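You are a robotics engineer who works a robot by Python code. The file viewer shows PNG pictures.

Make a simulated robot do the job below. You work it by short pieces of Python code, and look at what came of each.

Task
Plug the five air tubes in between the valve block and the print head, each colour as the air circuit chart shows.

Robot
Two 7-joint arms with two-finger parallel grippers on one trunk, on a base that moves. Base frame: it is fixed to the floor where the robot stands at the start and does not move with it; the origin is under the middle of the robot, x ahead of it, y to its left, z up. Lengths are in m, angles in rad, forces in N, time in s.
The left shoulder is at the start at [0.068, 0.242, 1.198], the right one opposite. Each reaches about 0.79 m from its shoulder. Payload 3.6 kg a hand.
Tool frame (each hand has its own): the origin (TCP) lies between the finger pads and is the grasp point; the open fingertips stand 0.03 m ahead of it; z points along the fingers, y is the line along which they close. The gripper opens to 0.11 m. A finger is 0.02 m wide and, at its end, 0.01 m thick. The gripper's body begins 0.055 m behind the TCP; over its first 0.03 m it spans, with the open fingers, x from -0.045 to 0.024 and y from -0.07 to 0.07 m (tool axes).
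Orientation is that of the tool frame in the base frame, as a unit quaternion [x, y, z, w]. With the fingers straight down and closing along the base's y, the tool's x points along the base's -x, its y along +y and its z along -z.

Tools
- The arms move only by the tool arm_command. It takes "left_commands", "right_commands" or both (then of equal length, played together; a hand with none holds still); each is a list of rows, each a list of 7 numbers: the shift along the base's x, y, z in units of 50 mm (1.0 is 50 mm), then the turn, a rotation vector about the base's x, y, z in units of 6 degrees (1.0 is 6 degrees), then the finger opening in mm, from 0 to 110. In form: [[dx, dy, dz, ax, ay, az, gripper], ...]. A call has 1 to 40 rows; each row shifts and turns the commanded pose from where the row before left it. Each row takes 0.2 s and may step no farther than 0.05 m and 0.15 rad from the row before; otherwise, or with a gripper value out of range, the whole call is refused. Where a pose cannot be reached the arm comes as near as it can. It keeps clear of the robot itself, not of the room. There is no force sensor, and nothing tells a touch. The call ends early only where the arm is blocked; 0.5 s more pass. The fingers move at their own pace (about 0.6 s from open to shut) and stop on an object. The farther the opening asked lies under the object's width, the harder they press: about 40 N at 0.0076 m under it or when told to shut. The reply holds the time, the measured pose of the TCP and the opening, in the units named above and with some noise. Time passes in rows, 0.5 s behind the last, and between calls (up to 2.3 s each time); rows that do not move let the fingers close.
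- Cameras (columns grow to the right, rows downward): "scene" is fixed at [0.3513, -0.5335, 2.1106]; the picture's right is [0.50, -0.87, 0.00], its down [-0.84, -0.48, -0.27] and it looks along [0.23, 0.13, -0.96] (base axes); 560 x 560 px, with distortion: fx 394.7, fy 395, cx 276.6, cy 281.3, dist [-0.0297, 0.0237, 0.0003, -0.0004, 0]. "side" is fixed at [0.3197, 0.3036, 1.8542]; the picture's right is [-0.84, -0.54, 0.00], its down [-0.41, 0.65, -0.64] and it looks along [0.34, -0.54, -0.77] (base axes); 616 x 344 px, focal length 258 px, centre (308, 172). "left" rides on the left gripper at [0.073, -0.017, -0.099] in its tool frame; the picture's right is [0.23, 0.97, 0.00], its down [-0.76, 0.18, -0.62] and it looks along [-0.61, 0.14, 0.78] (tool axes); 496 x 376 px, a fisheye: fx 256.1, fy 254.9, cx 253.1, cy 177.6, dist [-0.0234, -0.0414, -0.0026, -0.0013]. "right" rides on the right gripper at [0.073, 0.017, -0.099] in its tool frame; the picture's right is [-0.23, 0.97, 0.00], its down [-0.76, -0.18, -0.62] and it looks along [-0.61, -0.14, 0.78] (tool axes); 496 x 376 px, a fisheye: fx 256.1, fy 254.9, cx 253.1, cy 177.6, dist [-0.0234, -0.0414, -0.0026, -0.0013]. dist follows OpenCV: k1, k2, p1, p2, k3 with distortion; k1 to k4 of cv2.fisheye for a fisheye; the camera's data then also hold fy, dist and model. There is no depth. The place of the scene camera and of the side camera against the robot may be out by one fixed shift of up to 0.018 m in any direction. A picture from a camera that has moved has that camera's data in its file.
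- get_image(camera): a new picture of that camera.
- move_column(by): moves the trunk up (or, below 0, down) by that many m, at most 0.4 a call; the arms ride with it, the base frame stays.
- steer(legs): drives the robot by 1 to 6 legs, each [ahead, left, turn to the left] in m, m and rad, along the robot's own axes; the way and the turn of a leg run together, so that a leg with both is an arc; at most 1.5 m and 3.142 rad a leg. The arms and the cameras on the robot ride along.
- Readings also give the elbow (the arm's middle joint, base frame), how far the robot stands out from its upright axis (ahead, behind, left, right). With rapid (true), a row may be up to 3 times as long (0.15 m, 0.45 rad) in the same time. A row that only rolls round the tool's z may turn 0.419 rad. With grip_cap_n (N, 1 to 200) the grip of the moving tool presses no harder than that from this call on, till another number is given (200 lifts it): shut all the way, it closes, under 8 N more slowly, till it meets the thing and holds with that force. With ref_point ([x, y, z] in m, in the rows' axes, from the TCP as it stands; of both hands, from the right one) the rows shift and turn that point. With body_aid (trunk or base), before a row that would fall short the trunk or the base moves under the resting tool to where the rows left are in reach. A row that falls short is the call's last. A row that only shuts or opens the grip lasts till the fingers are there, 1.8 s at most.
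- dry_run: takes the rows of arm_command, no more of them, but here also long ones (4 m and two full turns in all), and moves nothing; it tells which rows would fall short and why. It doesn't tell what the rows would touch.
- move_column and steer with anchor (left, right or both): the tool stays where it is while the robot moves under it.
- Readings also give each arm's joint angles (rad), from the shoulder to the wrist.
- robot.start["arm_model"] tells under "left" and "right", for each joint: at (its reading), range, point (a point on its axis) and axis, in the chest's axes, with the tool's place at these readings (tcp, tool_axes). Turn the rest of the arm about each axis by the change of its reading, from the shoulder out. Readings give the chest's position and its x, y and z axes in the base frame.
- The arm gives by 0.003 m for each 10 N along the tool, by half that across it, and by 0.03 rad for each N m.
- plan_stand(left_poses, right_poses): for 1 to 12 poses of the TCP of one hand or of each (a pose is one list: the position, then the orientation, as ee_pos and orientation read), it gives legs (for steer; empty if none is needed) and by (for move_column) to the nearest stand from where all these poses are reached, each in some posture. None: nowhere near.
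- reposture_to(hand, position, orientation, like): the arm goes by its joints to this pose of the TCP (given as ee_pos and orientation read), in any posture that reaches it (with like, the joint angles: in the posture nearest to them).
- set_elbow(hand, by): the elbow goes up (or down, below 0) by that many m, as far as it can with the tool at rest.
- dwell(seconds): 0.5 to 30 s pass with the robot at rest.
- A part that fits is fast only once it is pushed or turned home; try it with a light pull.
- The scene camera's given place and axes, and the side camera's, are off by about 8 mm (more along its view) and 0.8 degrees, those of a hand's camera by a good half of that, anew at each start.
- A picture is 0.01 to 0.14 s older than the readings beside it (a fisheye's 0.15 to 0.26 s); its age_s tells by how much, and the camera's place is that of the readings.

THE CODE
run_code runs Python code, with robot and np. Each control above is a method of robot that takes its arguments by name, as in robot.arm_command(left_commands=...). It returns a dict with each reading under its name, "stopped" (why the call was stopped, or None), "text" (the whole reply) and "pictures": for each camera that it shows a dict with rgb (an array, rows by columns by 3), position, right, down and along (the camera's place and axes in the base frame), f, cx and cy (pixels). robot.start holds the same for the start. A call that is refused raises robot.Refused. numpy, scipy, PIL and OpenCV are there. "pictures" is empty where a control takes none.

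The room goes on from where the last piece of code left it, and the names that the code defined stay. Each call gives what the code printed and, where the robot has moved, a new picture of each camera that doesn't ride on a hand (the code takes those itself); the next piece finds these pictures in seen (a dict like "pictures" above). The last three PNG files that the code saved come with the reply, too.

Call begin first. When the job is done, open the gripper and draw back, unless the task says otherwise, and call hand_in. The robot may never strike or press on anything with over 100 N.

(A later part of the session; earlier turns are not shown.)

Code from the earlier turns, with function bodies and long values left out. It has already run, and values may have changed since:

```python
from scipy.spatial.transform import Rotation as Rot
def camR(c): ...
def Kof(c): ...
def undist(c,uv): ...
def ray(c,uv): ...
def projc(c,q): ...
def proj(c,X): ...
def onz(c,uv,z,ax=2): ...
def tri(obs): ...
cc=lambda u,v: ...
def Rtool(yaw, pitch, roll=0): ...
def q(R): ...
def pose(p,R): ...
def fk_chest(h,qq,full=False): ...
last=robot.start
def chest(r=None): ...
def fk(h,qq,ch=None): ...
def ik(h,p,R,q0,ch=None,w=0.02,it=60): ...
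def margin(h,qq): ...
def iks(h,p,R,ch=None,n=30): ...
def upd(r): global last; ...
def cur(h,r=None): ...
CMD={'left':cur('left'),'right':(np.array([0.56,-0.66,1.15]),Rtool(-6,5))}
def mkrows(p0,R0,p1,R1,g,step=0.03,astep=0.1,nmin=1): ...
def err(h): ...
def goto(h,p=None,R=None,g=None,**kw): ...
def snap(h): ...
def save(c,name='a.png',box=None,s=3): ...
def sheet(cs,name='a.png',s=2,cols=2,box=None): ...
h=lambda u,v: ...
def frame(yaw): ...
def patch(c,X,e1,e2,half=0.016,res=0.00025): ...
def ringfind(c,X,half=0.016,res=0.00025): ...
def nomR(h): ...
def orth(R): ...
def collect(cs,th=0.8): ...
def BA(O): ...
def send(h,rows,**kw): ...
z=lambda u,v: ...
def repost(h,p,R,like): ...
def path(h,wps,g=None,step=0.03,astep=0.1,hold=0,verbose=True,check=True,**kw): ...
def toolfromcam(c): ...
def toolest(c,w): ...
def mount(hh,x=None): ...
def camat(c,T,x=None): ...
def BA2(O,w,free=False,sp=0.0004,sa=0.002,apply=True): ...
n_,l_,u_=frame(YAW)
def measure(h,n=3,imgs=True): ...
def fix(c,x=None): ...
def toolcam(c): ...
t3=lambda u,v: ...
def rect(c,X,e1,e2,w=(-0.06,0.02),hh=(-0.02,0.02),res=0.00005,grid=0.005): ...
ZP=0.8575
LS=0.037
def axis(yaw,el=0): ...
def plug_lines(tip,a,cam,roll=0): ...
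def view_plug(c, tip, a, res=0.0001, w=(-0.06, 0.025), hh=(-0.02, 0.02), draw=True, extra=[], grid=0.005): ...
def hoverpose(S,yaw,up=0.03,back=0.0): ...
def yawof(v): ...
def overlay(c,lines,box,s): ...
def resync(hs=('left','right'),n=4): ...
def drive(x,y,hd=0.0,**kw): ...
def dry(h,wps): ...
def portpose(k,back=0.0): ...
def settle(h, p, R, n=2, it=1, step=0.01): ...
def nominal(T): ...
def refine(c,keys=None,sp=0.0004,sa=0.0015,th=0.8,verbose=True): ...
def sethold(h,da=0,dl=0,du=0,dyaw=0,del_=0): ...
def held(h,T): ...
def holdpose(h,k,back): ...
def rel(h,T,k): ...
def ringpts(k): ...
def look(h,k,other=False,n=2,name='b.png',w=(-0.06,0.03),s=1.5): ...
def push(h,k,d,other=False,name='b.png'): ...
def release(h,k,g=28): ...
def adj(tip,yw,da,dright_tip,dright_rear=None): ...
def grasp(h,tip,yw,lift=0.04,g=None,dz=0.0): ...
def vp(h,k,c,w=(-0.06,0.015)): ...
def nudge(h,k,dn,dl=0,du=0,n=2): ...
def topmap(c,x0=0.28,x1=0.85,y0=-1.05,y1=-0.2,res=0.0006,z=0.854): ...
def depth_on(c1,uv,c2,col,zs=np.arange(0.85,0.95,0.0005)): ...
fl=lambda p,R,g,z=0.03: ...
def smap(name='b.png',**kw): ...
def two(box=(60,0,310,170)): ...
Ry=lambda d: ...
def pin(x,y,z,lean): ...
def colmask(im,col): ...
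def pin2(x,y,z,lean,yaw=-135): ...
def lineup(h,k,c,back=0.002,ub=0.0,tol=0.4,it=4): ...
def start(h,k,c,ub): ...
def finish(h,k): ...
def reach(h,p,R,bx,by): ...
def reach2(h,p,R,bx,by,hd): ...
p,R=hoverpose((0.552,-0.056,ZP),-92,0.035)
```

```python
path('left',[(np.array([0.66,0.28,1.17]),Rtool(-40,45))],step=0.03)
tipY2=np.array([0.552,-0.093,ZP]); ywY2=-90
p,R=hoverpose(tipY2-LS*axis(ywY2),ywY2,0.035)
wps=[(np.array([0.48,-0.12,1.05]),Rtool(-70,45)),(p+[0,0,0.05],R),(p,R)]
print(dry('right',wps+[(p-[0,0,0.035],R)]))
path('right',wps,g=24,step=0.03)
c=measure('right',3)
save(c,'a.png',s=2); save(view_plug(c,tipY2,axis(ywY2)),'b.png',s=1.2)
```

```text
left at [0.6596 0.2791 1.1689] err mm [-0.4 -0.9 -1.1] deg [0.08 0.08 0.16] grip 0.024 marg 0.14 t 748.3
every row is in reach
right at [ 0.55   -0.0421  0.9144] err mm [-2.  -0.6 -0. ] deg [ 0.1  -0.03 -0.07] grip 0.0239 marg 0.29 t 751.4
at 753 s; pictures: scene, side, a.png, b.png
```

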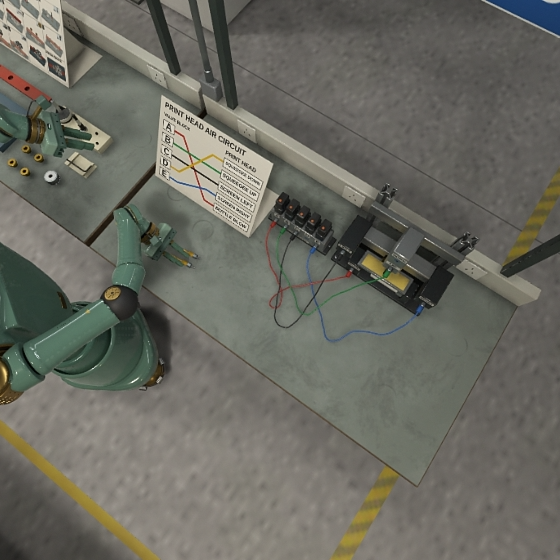

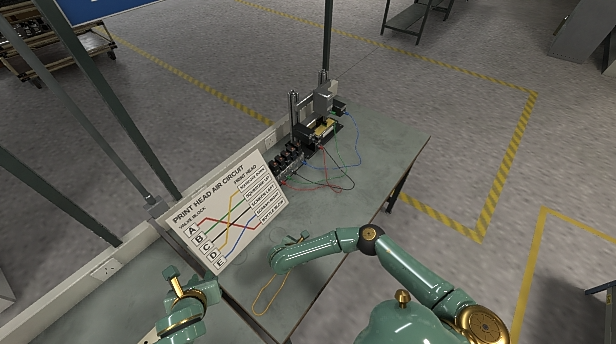

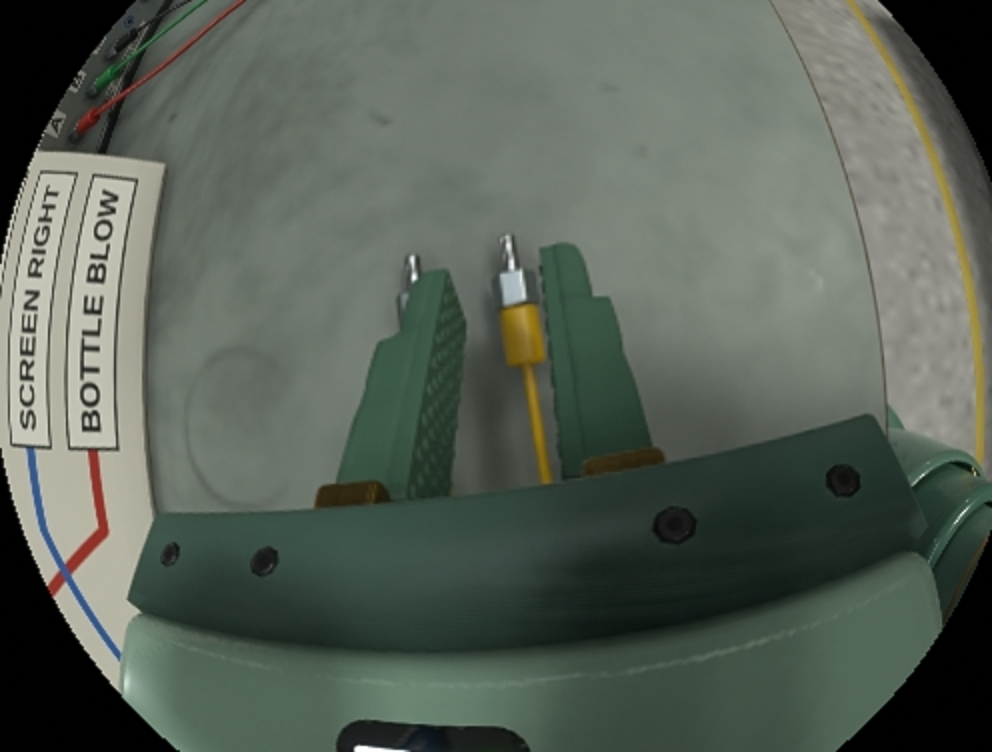

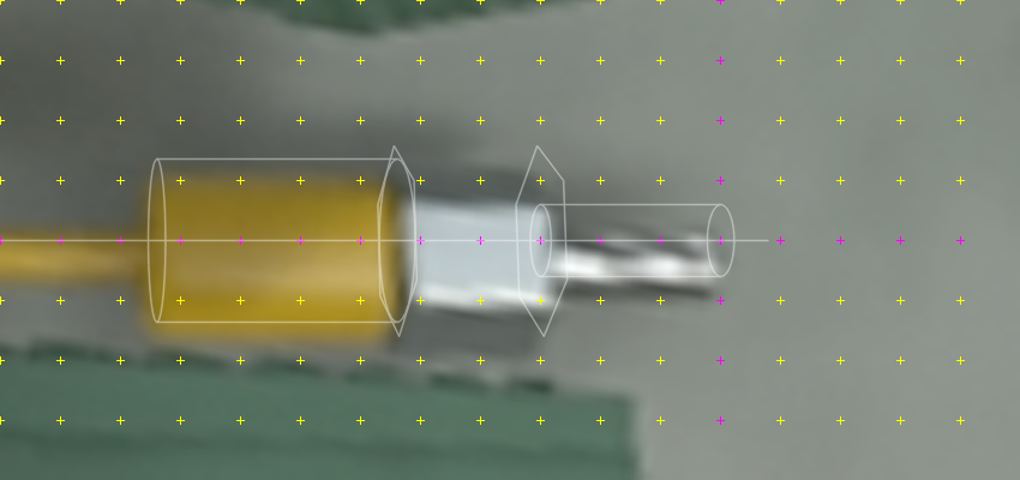

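```python
print(onz(c,h(412,256),ZP))
tipY2,ywY2=adj(tipY2,ywY2,-0.7,1.9,1.7)
CMD['right']=c['T']
c=grasp('right',tipY2,ywY2,g=21)
```

```text
[ 0.5861 -0.0931  0.8575]
err [ 0.6 -0.5 -0.3]
err [0.4 1.1 1.2]
closed err [ 1.   0.8 -1. ] grip 0.0118
right at [ 0.5526 -0.0394  0.9182] err mm [ 2.6  2.3 -1.2] deg [ 0.18  0.16 -0.44] grip 0.0118 marg 0.28 t 761.4
at 762 s; pictures: scene, side, b.png, a.png
```

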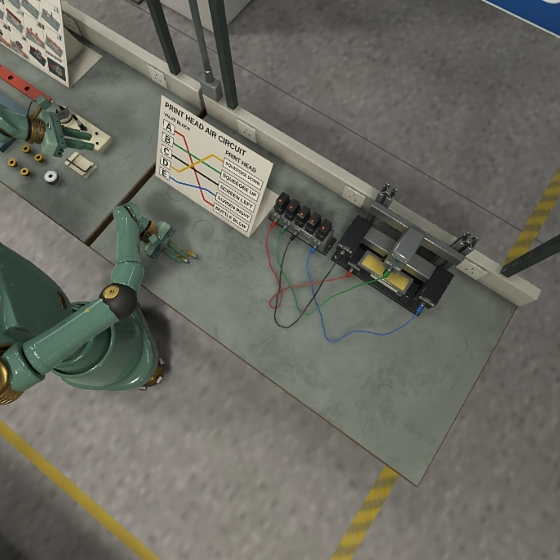

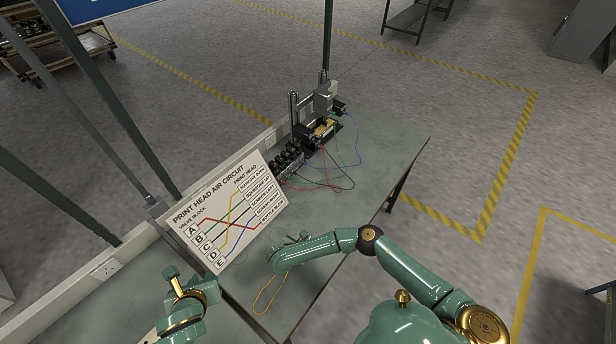

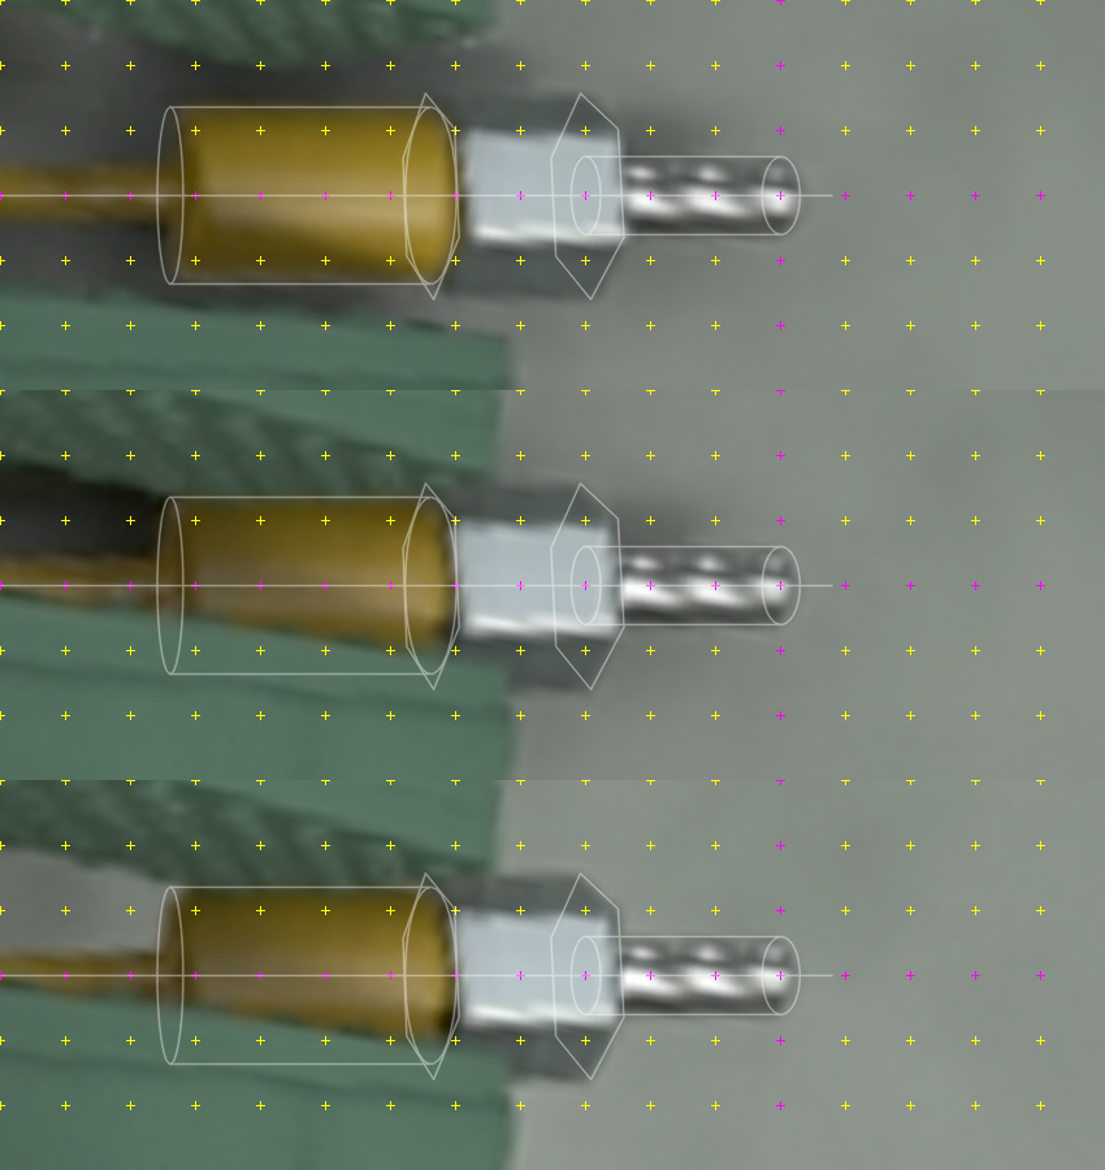

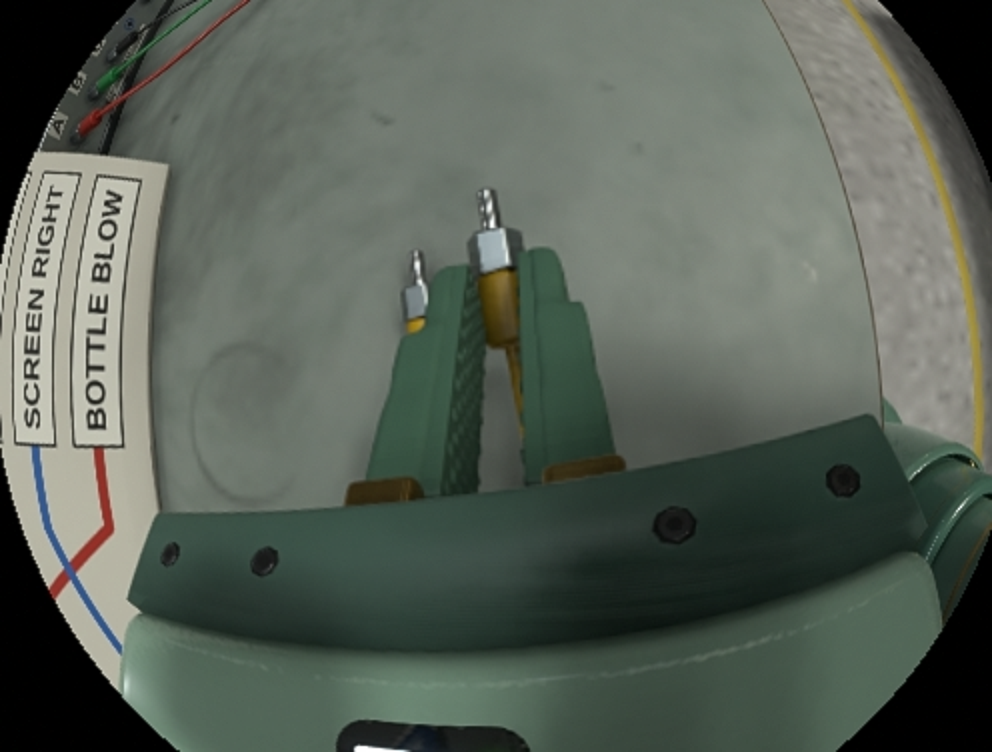

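```python
sethold('right',0.0,0.0,0.5,-0.2)
path('right',[(np.array([0.50,-0.05,0.96]),Rtool(-88,45)),(np.array([0.38,-0.11,0.99]),Rtool(-75,45))],step=0.02)
cs=smap('a.png',x0=0.25,x1=0.85,y0=-0.35,y1=0.35,res=0.0007)
```

```text
right at [ 0.3809 -0.1079  0.9903] err mm [0.9 2.1 0.3] deg [ 0.06  0.57 -0.27] grip 0.0118 marg 0.26 t 765.0
at 765 s; pictures: scene, side, a.png
```

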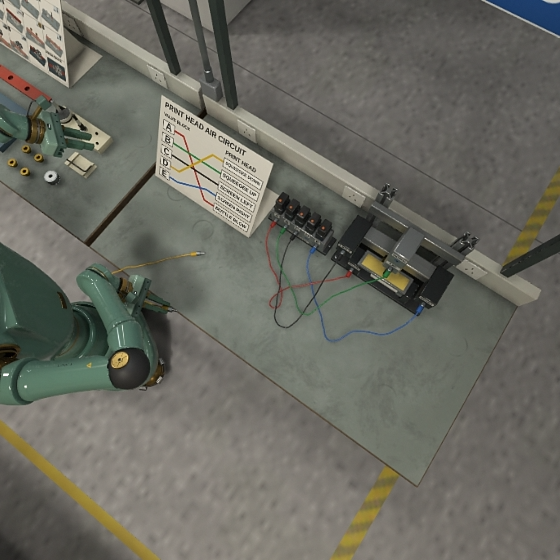

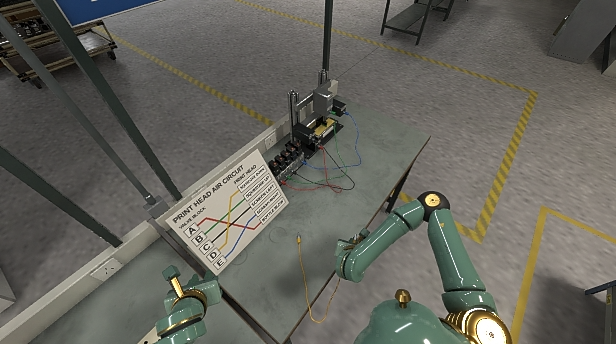

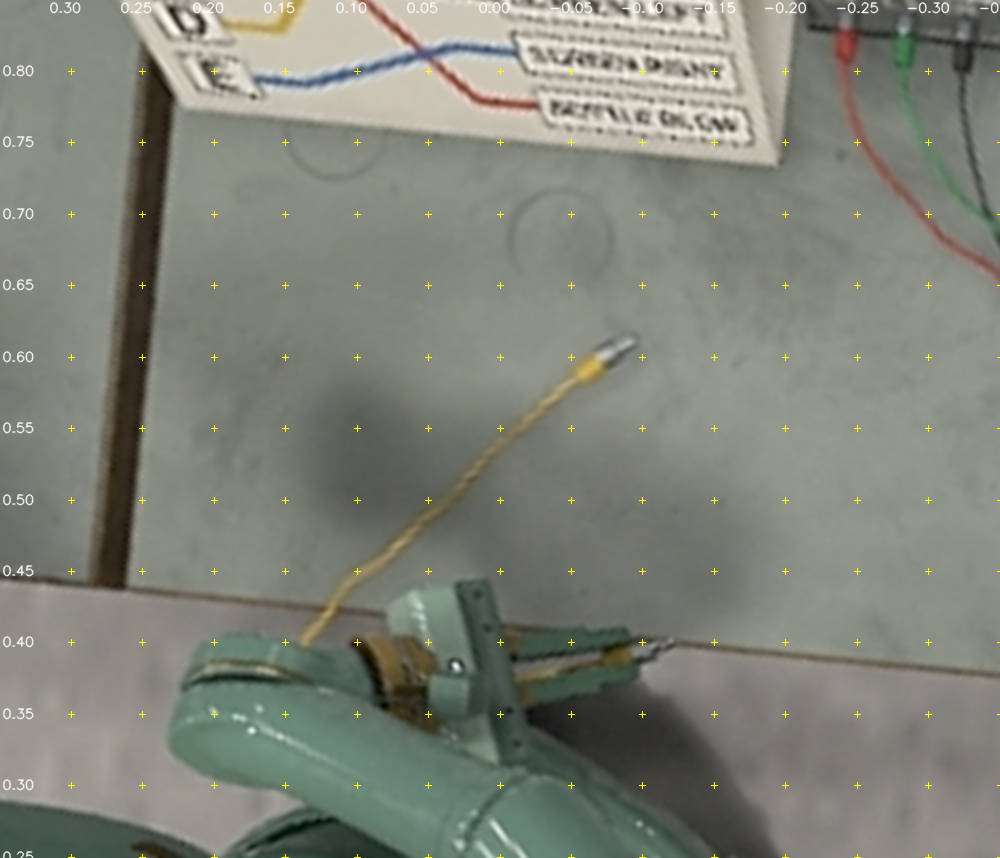

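```python
path('right',[(np.array([0.39,-0.19,1.0]),Rtool(-55,45))],step=0.015)
upd(robot.dwell(seconds=1.0))
cs=smap('a.png',x0=0.25,x1=0.85,y0=-0.35,y1=0.35,res=0.0007)
```

```text
right at [ 0.3911 -0.1884  0.9992] err mm [ 1.1  1.6 -0.8] deg [-0.07  0.35 -0.15] grip 0.0118 marg 0.22 t 766.8
at 768 s; pictures: scene, side, a.png
```

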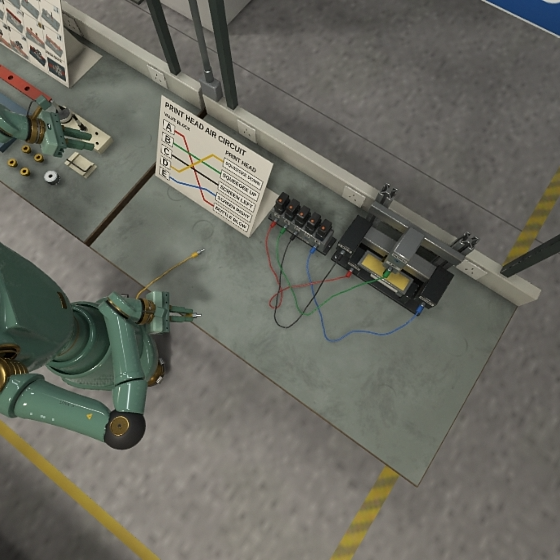

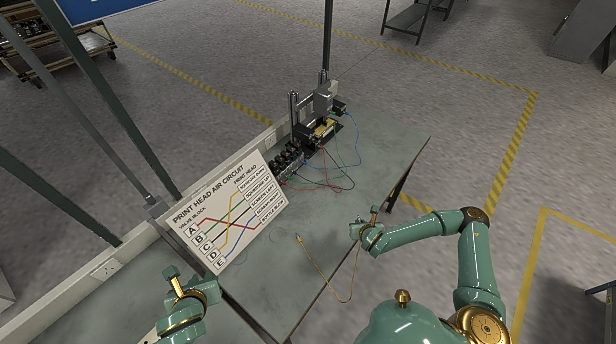

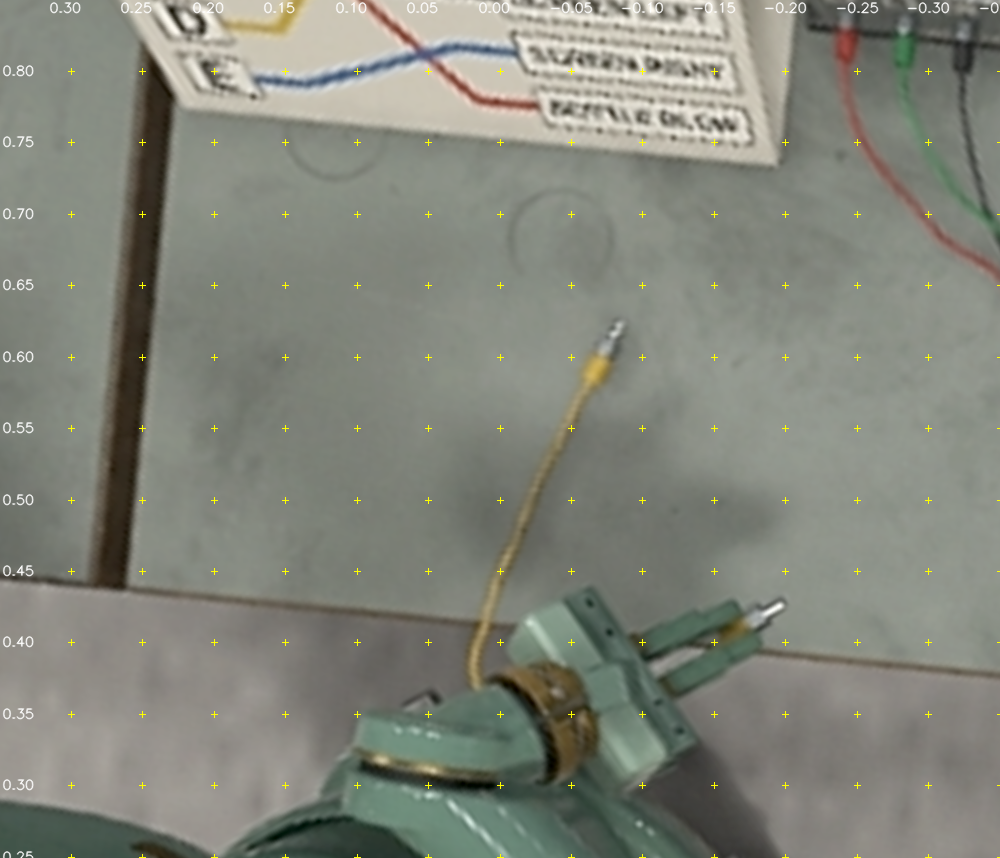

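```python
path('right',[(np.array([0.45,-0.29,1.02]),Rtool(-28,45))],step=0.015)
drive(0.01,0.0,0.0,anchor='right')
cs=smap('a.png',x0=0.25,x1=0.85,y0=-0.35,y1=0.35,res=0.0007)
```

```text
right at [ 0.4516 -0.2874  1.0224] err mm [1.6 2.6 2.4] deg [-0.16  0.32 -0.16] grip 0.0118 marg 0.59 t 769.9
base [0.0796, 0.1026, -0.241] None [0.5897 0.2866 1.1689] [ 0.4521 -0.2864  1.0201]
at 777 s; pictures: scene, side, a.png
```

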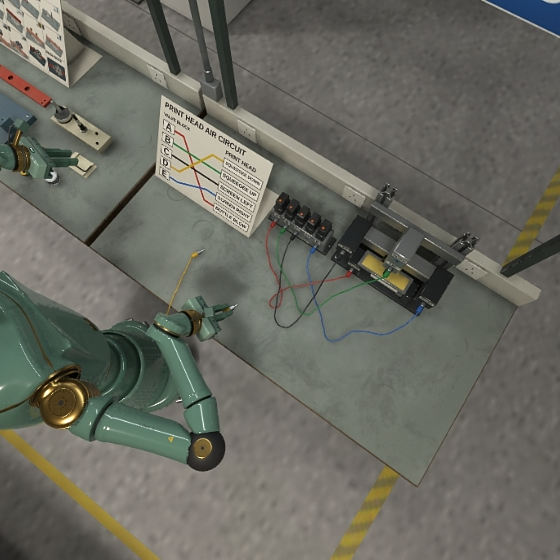

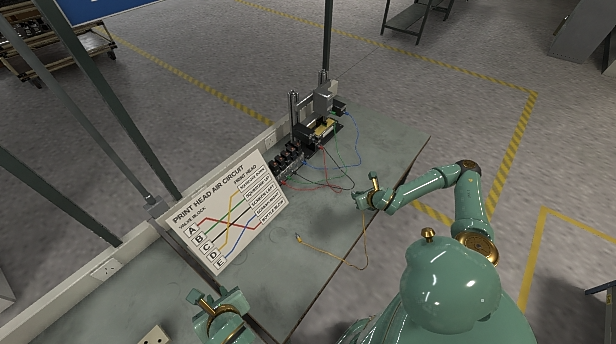

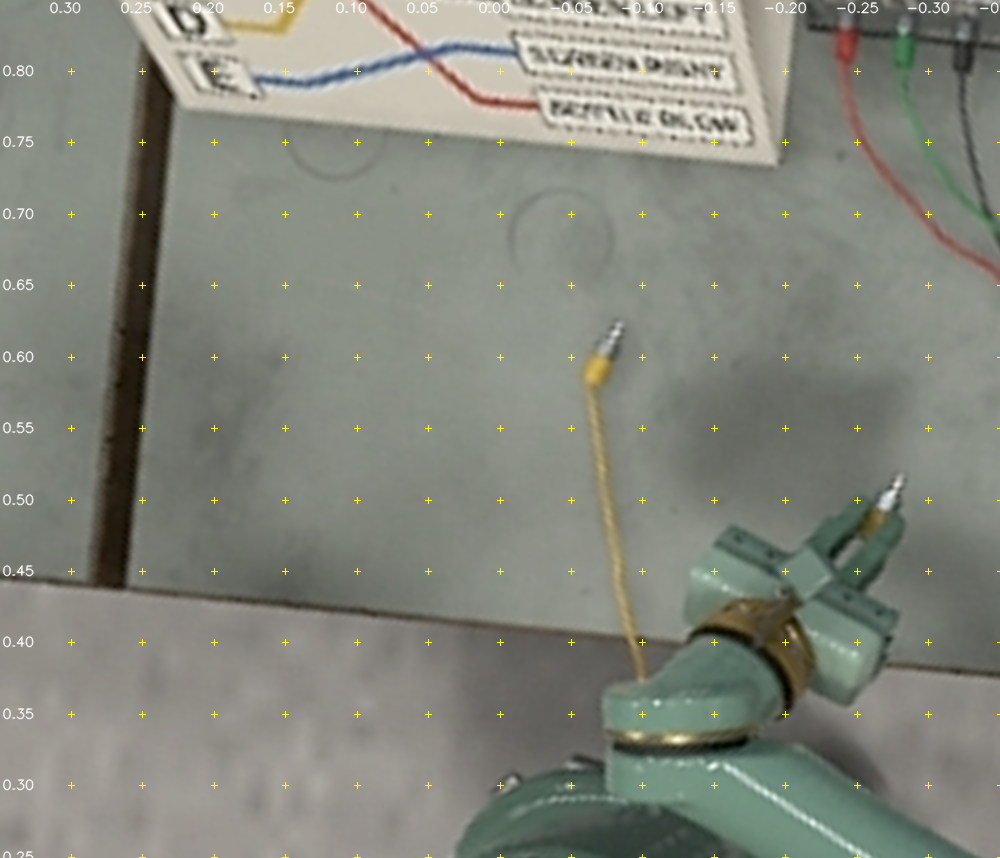

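```python
tipY=np.array([0.623,-0.085,ZP]); ywY=-27
p,R=hoverpose(tipY-LS*axis(ywY),ywY,0.035)
wps=[(np.array([0.58,0.06,1.08]),Rtool(-25,45)),(p+[0,0,0.05],R),(p,R)]
print(dry('left',wps+[(p-[0,0,0.035],R)]))
path('left',wps,g=24,step=0.03)
c=measure('left',3)
save(c,'a.png',s=2); save(view_plug(c,tipY,axis(ywY)),'b.png',s=1.2)
```

```text
every row is in reach
left at [ 0.5765 -0.0599  0.9141] err mm [-0.6  1.7 -0.3] deg [-0.03  0.05  0.2 ] grip 0.024 marg 0.53 t 780.4
at 782 s; pictures: scene, side, a.png, b.png
```

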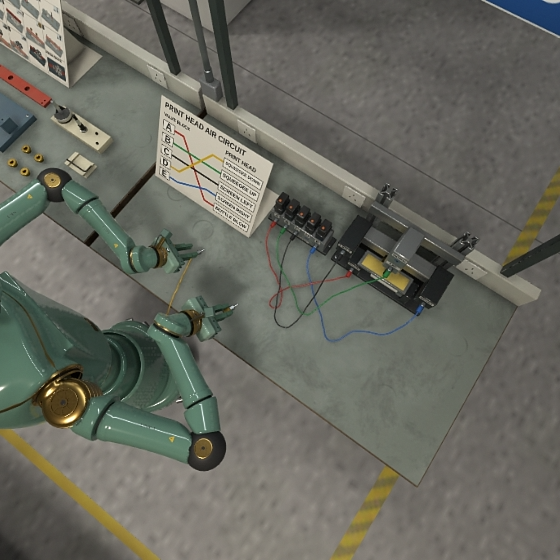

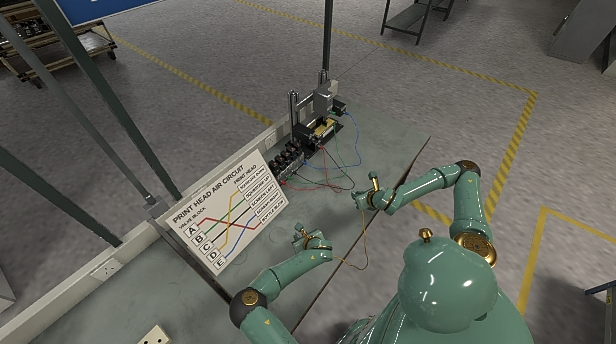

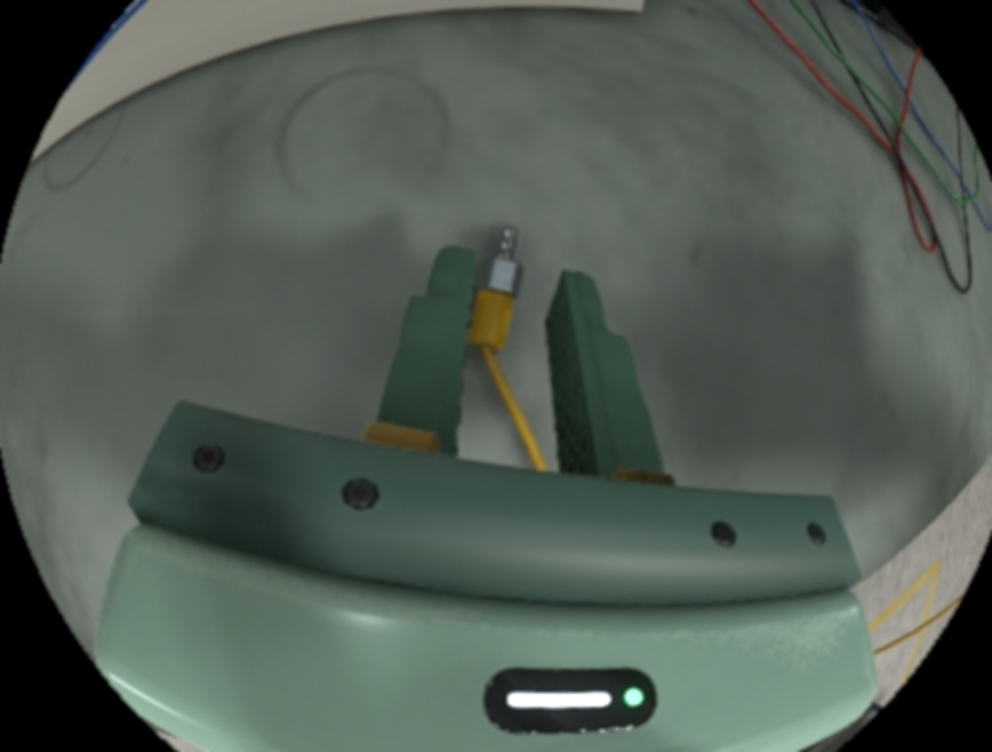

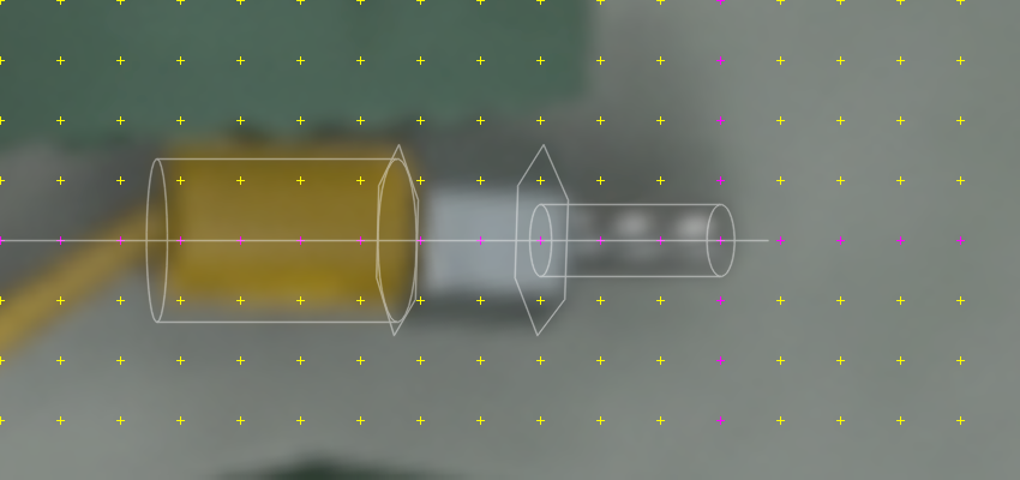

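```python
tipY,ywY=adj(tipY,ywY,0.9,0.2,-1.6)
CMD['left']=c['T']
c=grasp('left',tipY,ywY,g=24)
```

```text
err [-0.6 -0.2  0.5]
err [ 0.5 -0.4 -0.2]
closed err [-0.8 -0.   0.1] grip 0.0119
left at [ 0.5776 -0.0592  0.9197] err mm [-0.8  1.  -0.9] deg [-0.25 -0.17  0.01] grip 0.0119 marg 0.55 t 790.5
at 791 s; pictures: scene, side, b.png, a.png
```

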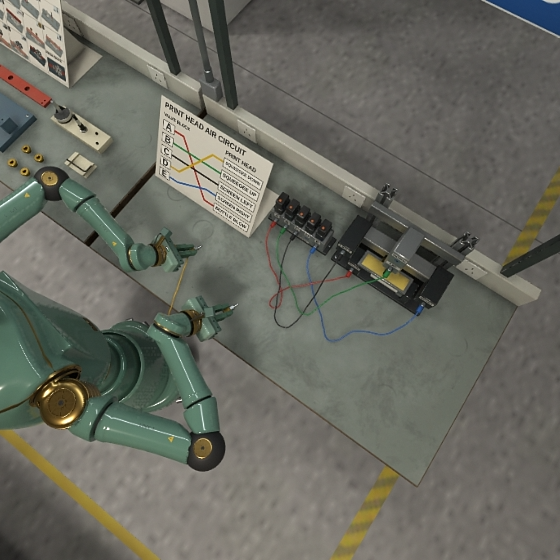

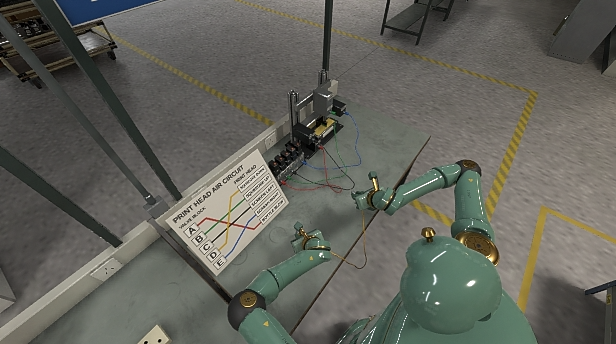

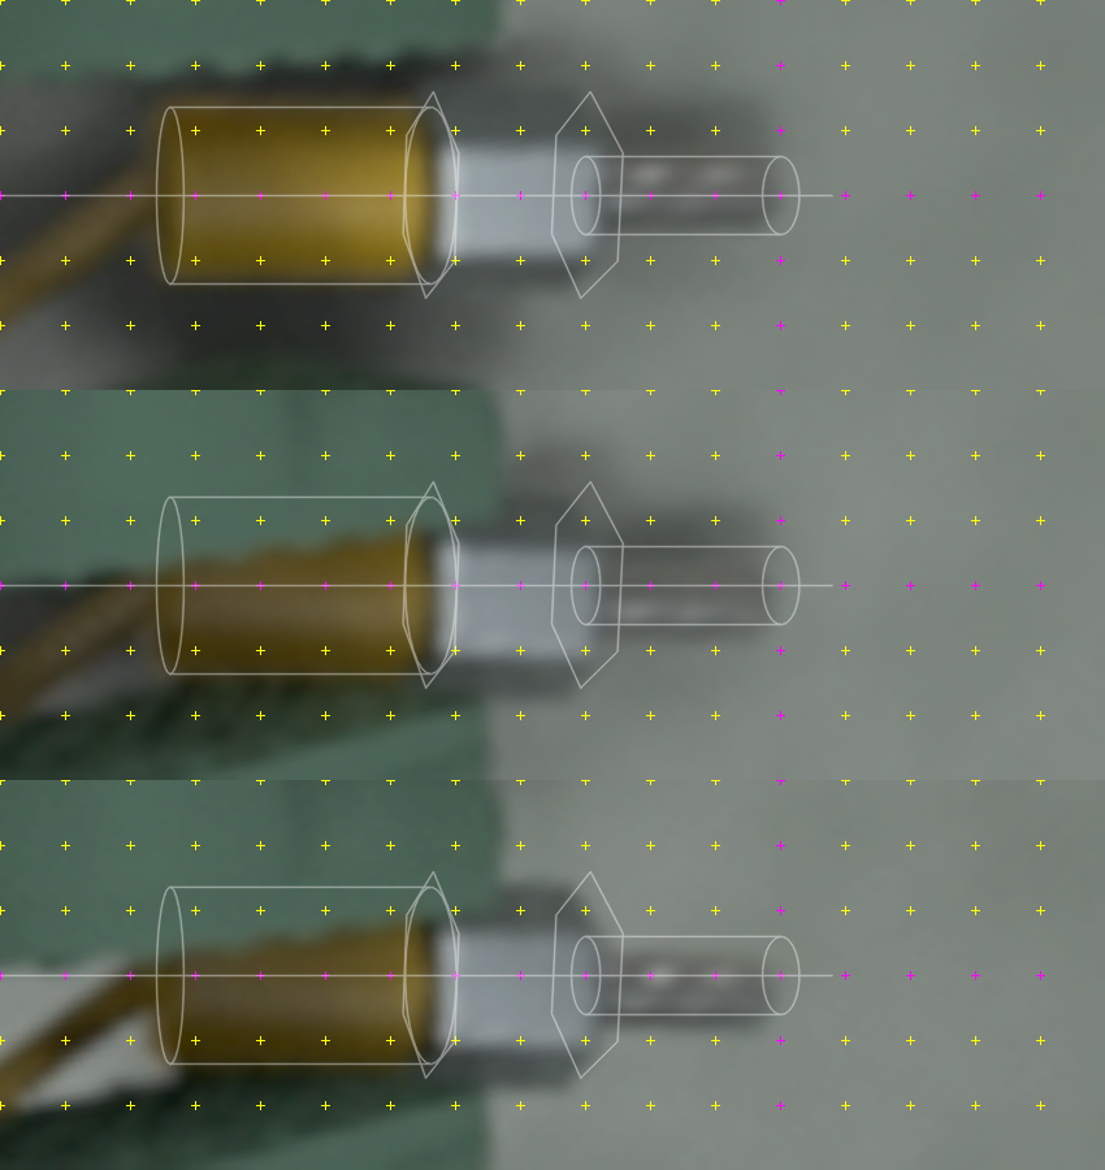

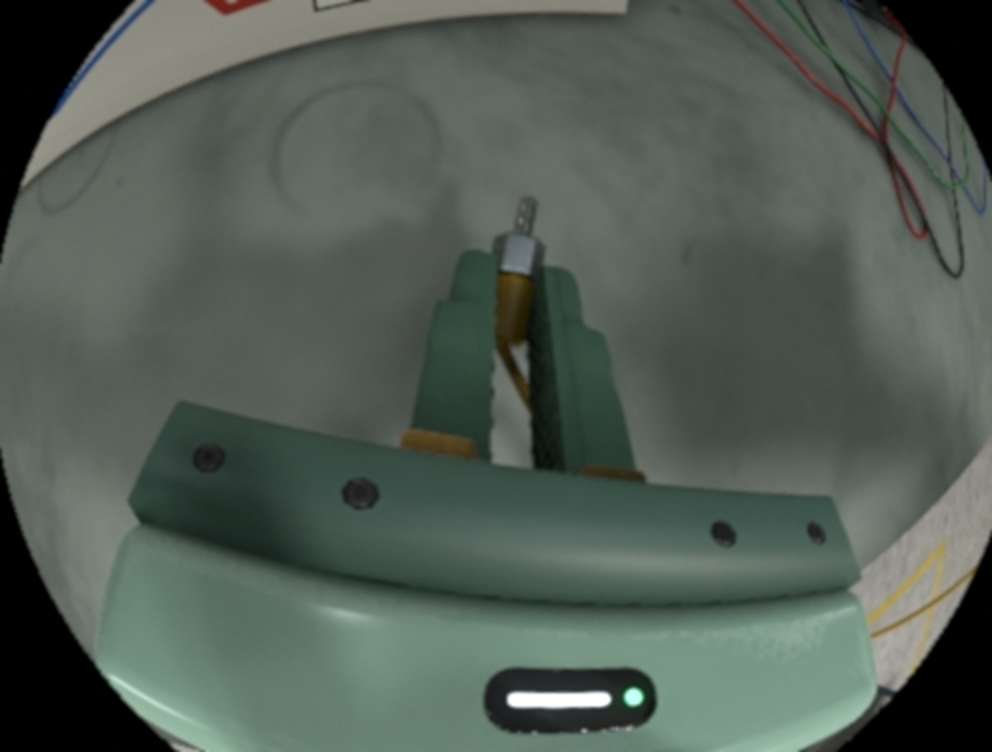

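```python
sethold('left',-1.1,-0.9,-0.1)
def relpose(x,y,z,yw):
    b=last['robot x, y, heading']; Rz=Rot.from_euler('z',b[2]).as_matrix()
    return Rz@np.array([x,y,z])+[b[0],b[1],0],Rz@Rtool(yw,45)
path('left',[(CMD['left'][0]+[0,0.01,0.08],None),relpose(0.53,0.10,1.13,-6)],step=0.02)
path('right',[relpose(0.53,-0.23,1.16,-6)],step=0.02)
drive(0.03,0.05,0.0); drive(0.03,-0.42); drive(0.11,-0.43)
p,R=holdpose('left','D',0.025)
print(p, dry('left',[(p-0.05*n_+[0,0,0.08],R),(p,R),(p+0.05*n_,R)]))
p,R=holdpose('right','DOWN',0.025)
print(p, dry('right',[(p-0.03*n_+[0,0,0.01],R),(p,R),(p+0.05*n_,R)]))
c=measure('left',2); save(c,'a.png',s=2)
```

```text
left at [0.6189 0.0717 1.1286] err mm [ 0.7 -1.5 -1.4] deg [-0.49 -0.29 -0.19] grip 0.0119 marg 0.45 t 794.8
right at [ 0.5398 -0.2468  1.161 ] err mm [0.4 0.5 1. ] deg [-0.12 -0.09  0.2 ] grip 0.0118 marg 0.38 t 797.2
base [0.0357, 0.05, 0.002] None [0.5694 0.1453 1.1287] [ 0.5679 -0.185   1.1607]
base [0.0338, -0.4236, 0.008] None [ 0.5633 -0.3244  1.1282] [ 0.5623 -0.6531  1.16  ]
base [0.1061, -0.4235, -0.005] None [ 0.6403 -0.3371  1.129 ] [ 0.6365 -0.6656  1.1601]
[ 0.7385 -0.3651  0.918 ] every row is in reach
[ 0.7104 -0.6342  1.1476] every row is in reach
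at 811 s; pictures: scene, side, a.png
```

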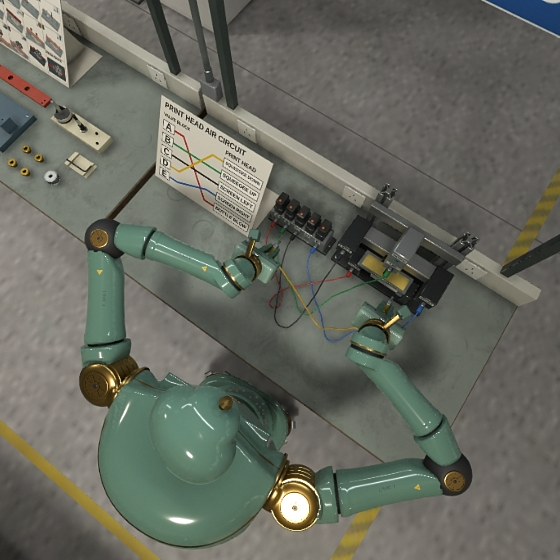

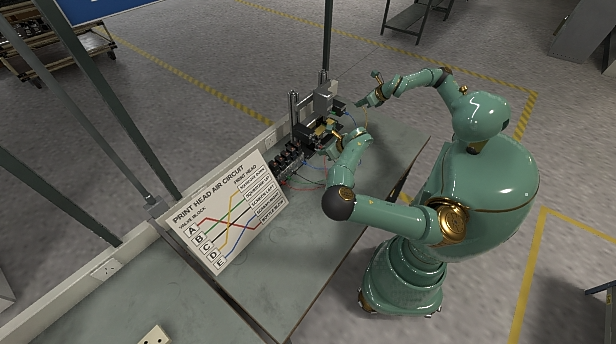

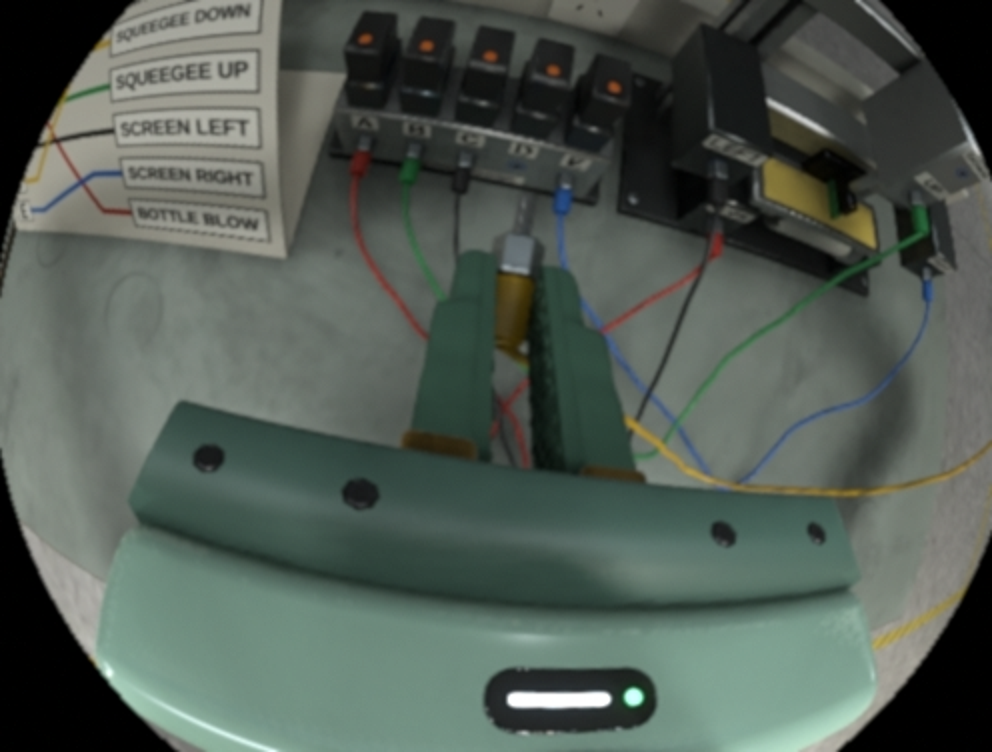

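```python
p,R=holdpose('left','D',0.025)
path('left',[(p-0.05*n_+[0,0,0.10],R),(p-0.008*n_+[0,0,0.02],R),(p,R)],step=0.015)
cs=look('left','D',w=(-0.06,0.04),s=1.2); c=cs[0]
save(c,'a.png',s=2)
```

```text
left at [ 0.7382 -0.365   0.9196] err mm [-0.3  0.1  1.6] deg [-0.1  -0.07  0.15] grip 0.0119 marg 0.65 t 815.3
left rings ['D'] shift [ 0.02 -0.25  0.06] [-0.   -0.   -0.01] res px 0.02
tip-port [-25.4    0.68   1.12] [ 0.06 -0.  ]
at 816 s; pictures: scene, side, b.png, a.png
```

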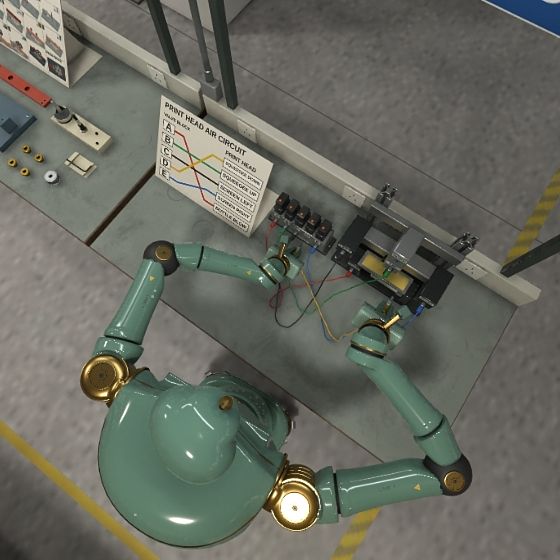

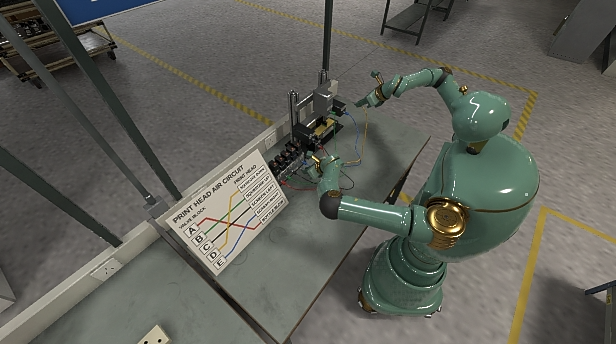

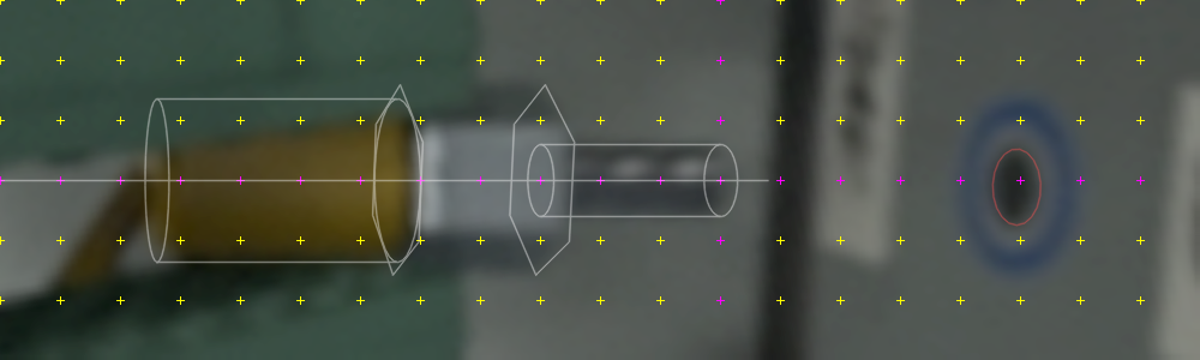

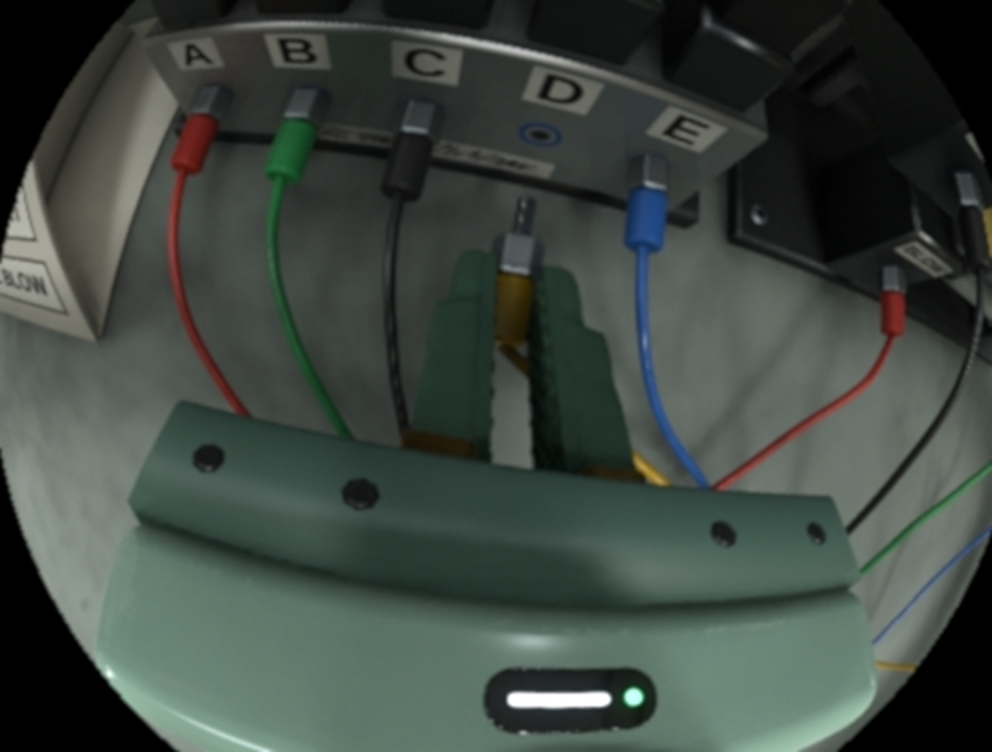

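```python
c=start('left','D',c,-0.8)
```

```text
no rings
tip-port [-3.39  0.6  -0.49] [0.08 0.03]
no rings
tip-port [-0.45 -0.36 -1.83] [0.11 0.08]
no rings
tip-port [-2.03 -1.43 -0.79] [0.1  0.01]
no rings
tip-port [-1.76  0.6   0.7 ] [0.11 0.04]
no rings
cmd [ 4.    0.95 -0.3 ] real [ 3.41 -1.1  -0.47] [-0.18 -0.25] grip 0.0119
no rings
cmd [ 7.    0.95 -0.3 ] real [ 4.6  -0.23 -0.65] [-0.15 -0.14] grip 0.0119
at 830 s; pictures: scene, side, b.png
```

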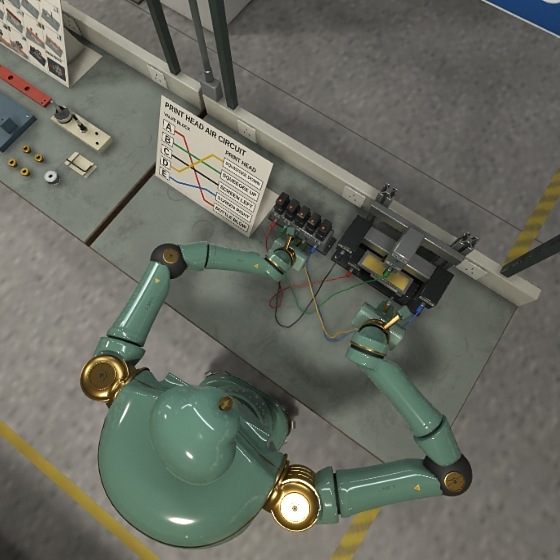

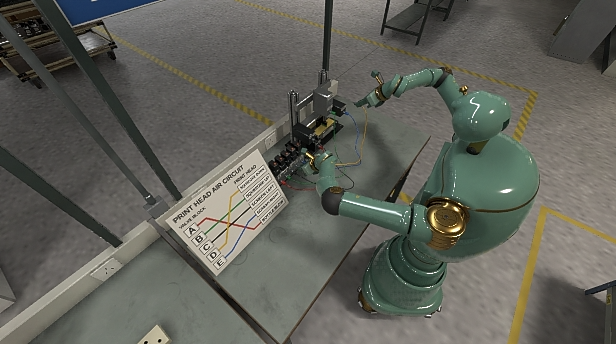

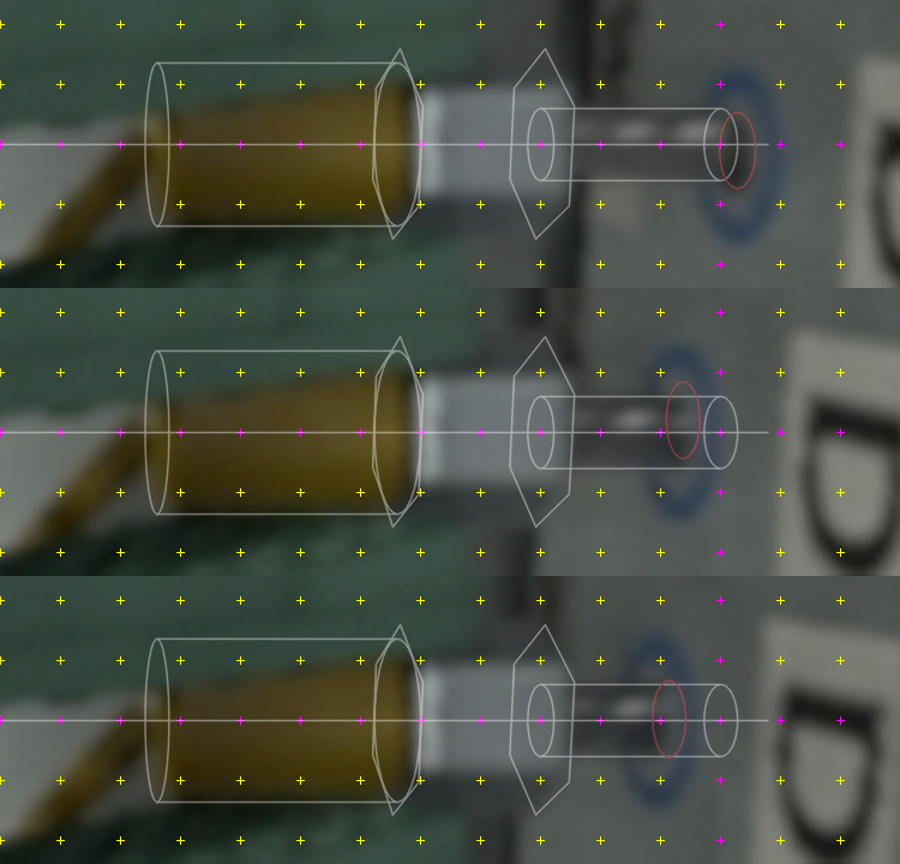

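```python
c=nudge('left','D',2,-0.7,-0.4)
print(finish('left','D'))
```

```text
no rings
cmd [ 9.    0.25 -0.7 ] real [ 7.41 -1.44 -0.83] [-0.13 -0.04] grip 0.0119
no rings
cmd [13.    0.25 -0.7 ] real [10.57 -0.3  -0.88] [-0.27 -0.32] grip 0.0119
no rings
cmd [19.    0.25 -0.7 ] real [14.97 -1.05 -1.13] [-0.18 -0.38] grip 0.0119
no rings
cmd [23.    0.25 -0.7 ] real [15.31 -1.25  0.04] [ 0.02 -0.82] grip 0.0119
no rings
cmd [11.3   0.25 -0.7 ] real [15.06 -0.25 -0.81] [-0.35  0.17] grip 0.0119
left at [ 0.7386 -0.3654  0.9571] err mm [-0.4 -0.5 -0.2] deg [-0.09  0.14  0.15] grip 0.0239 marg 0.66 t 843.3
no rings
True
at 844 s; pictures: scene, side, b.png
```

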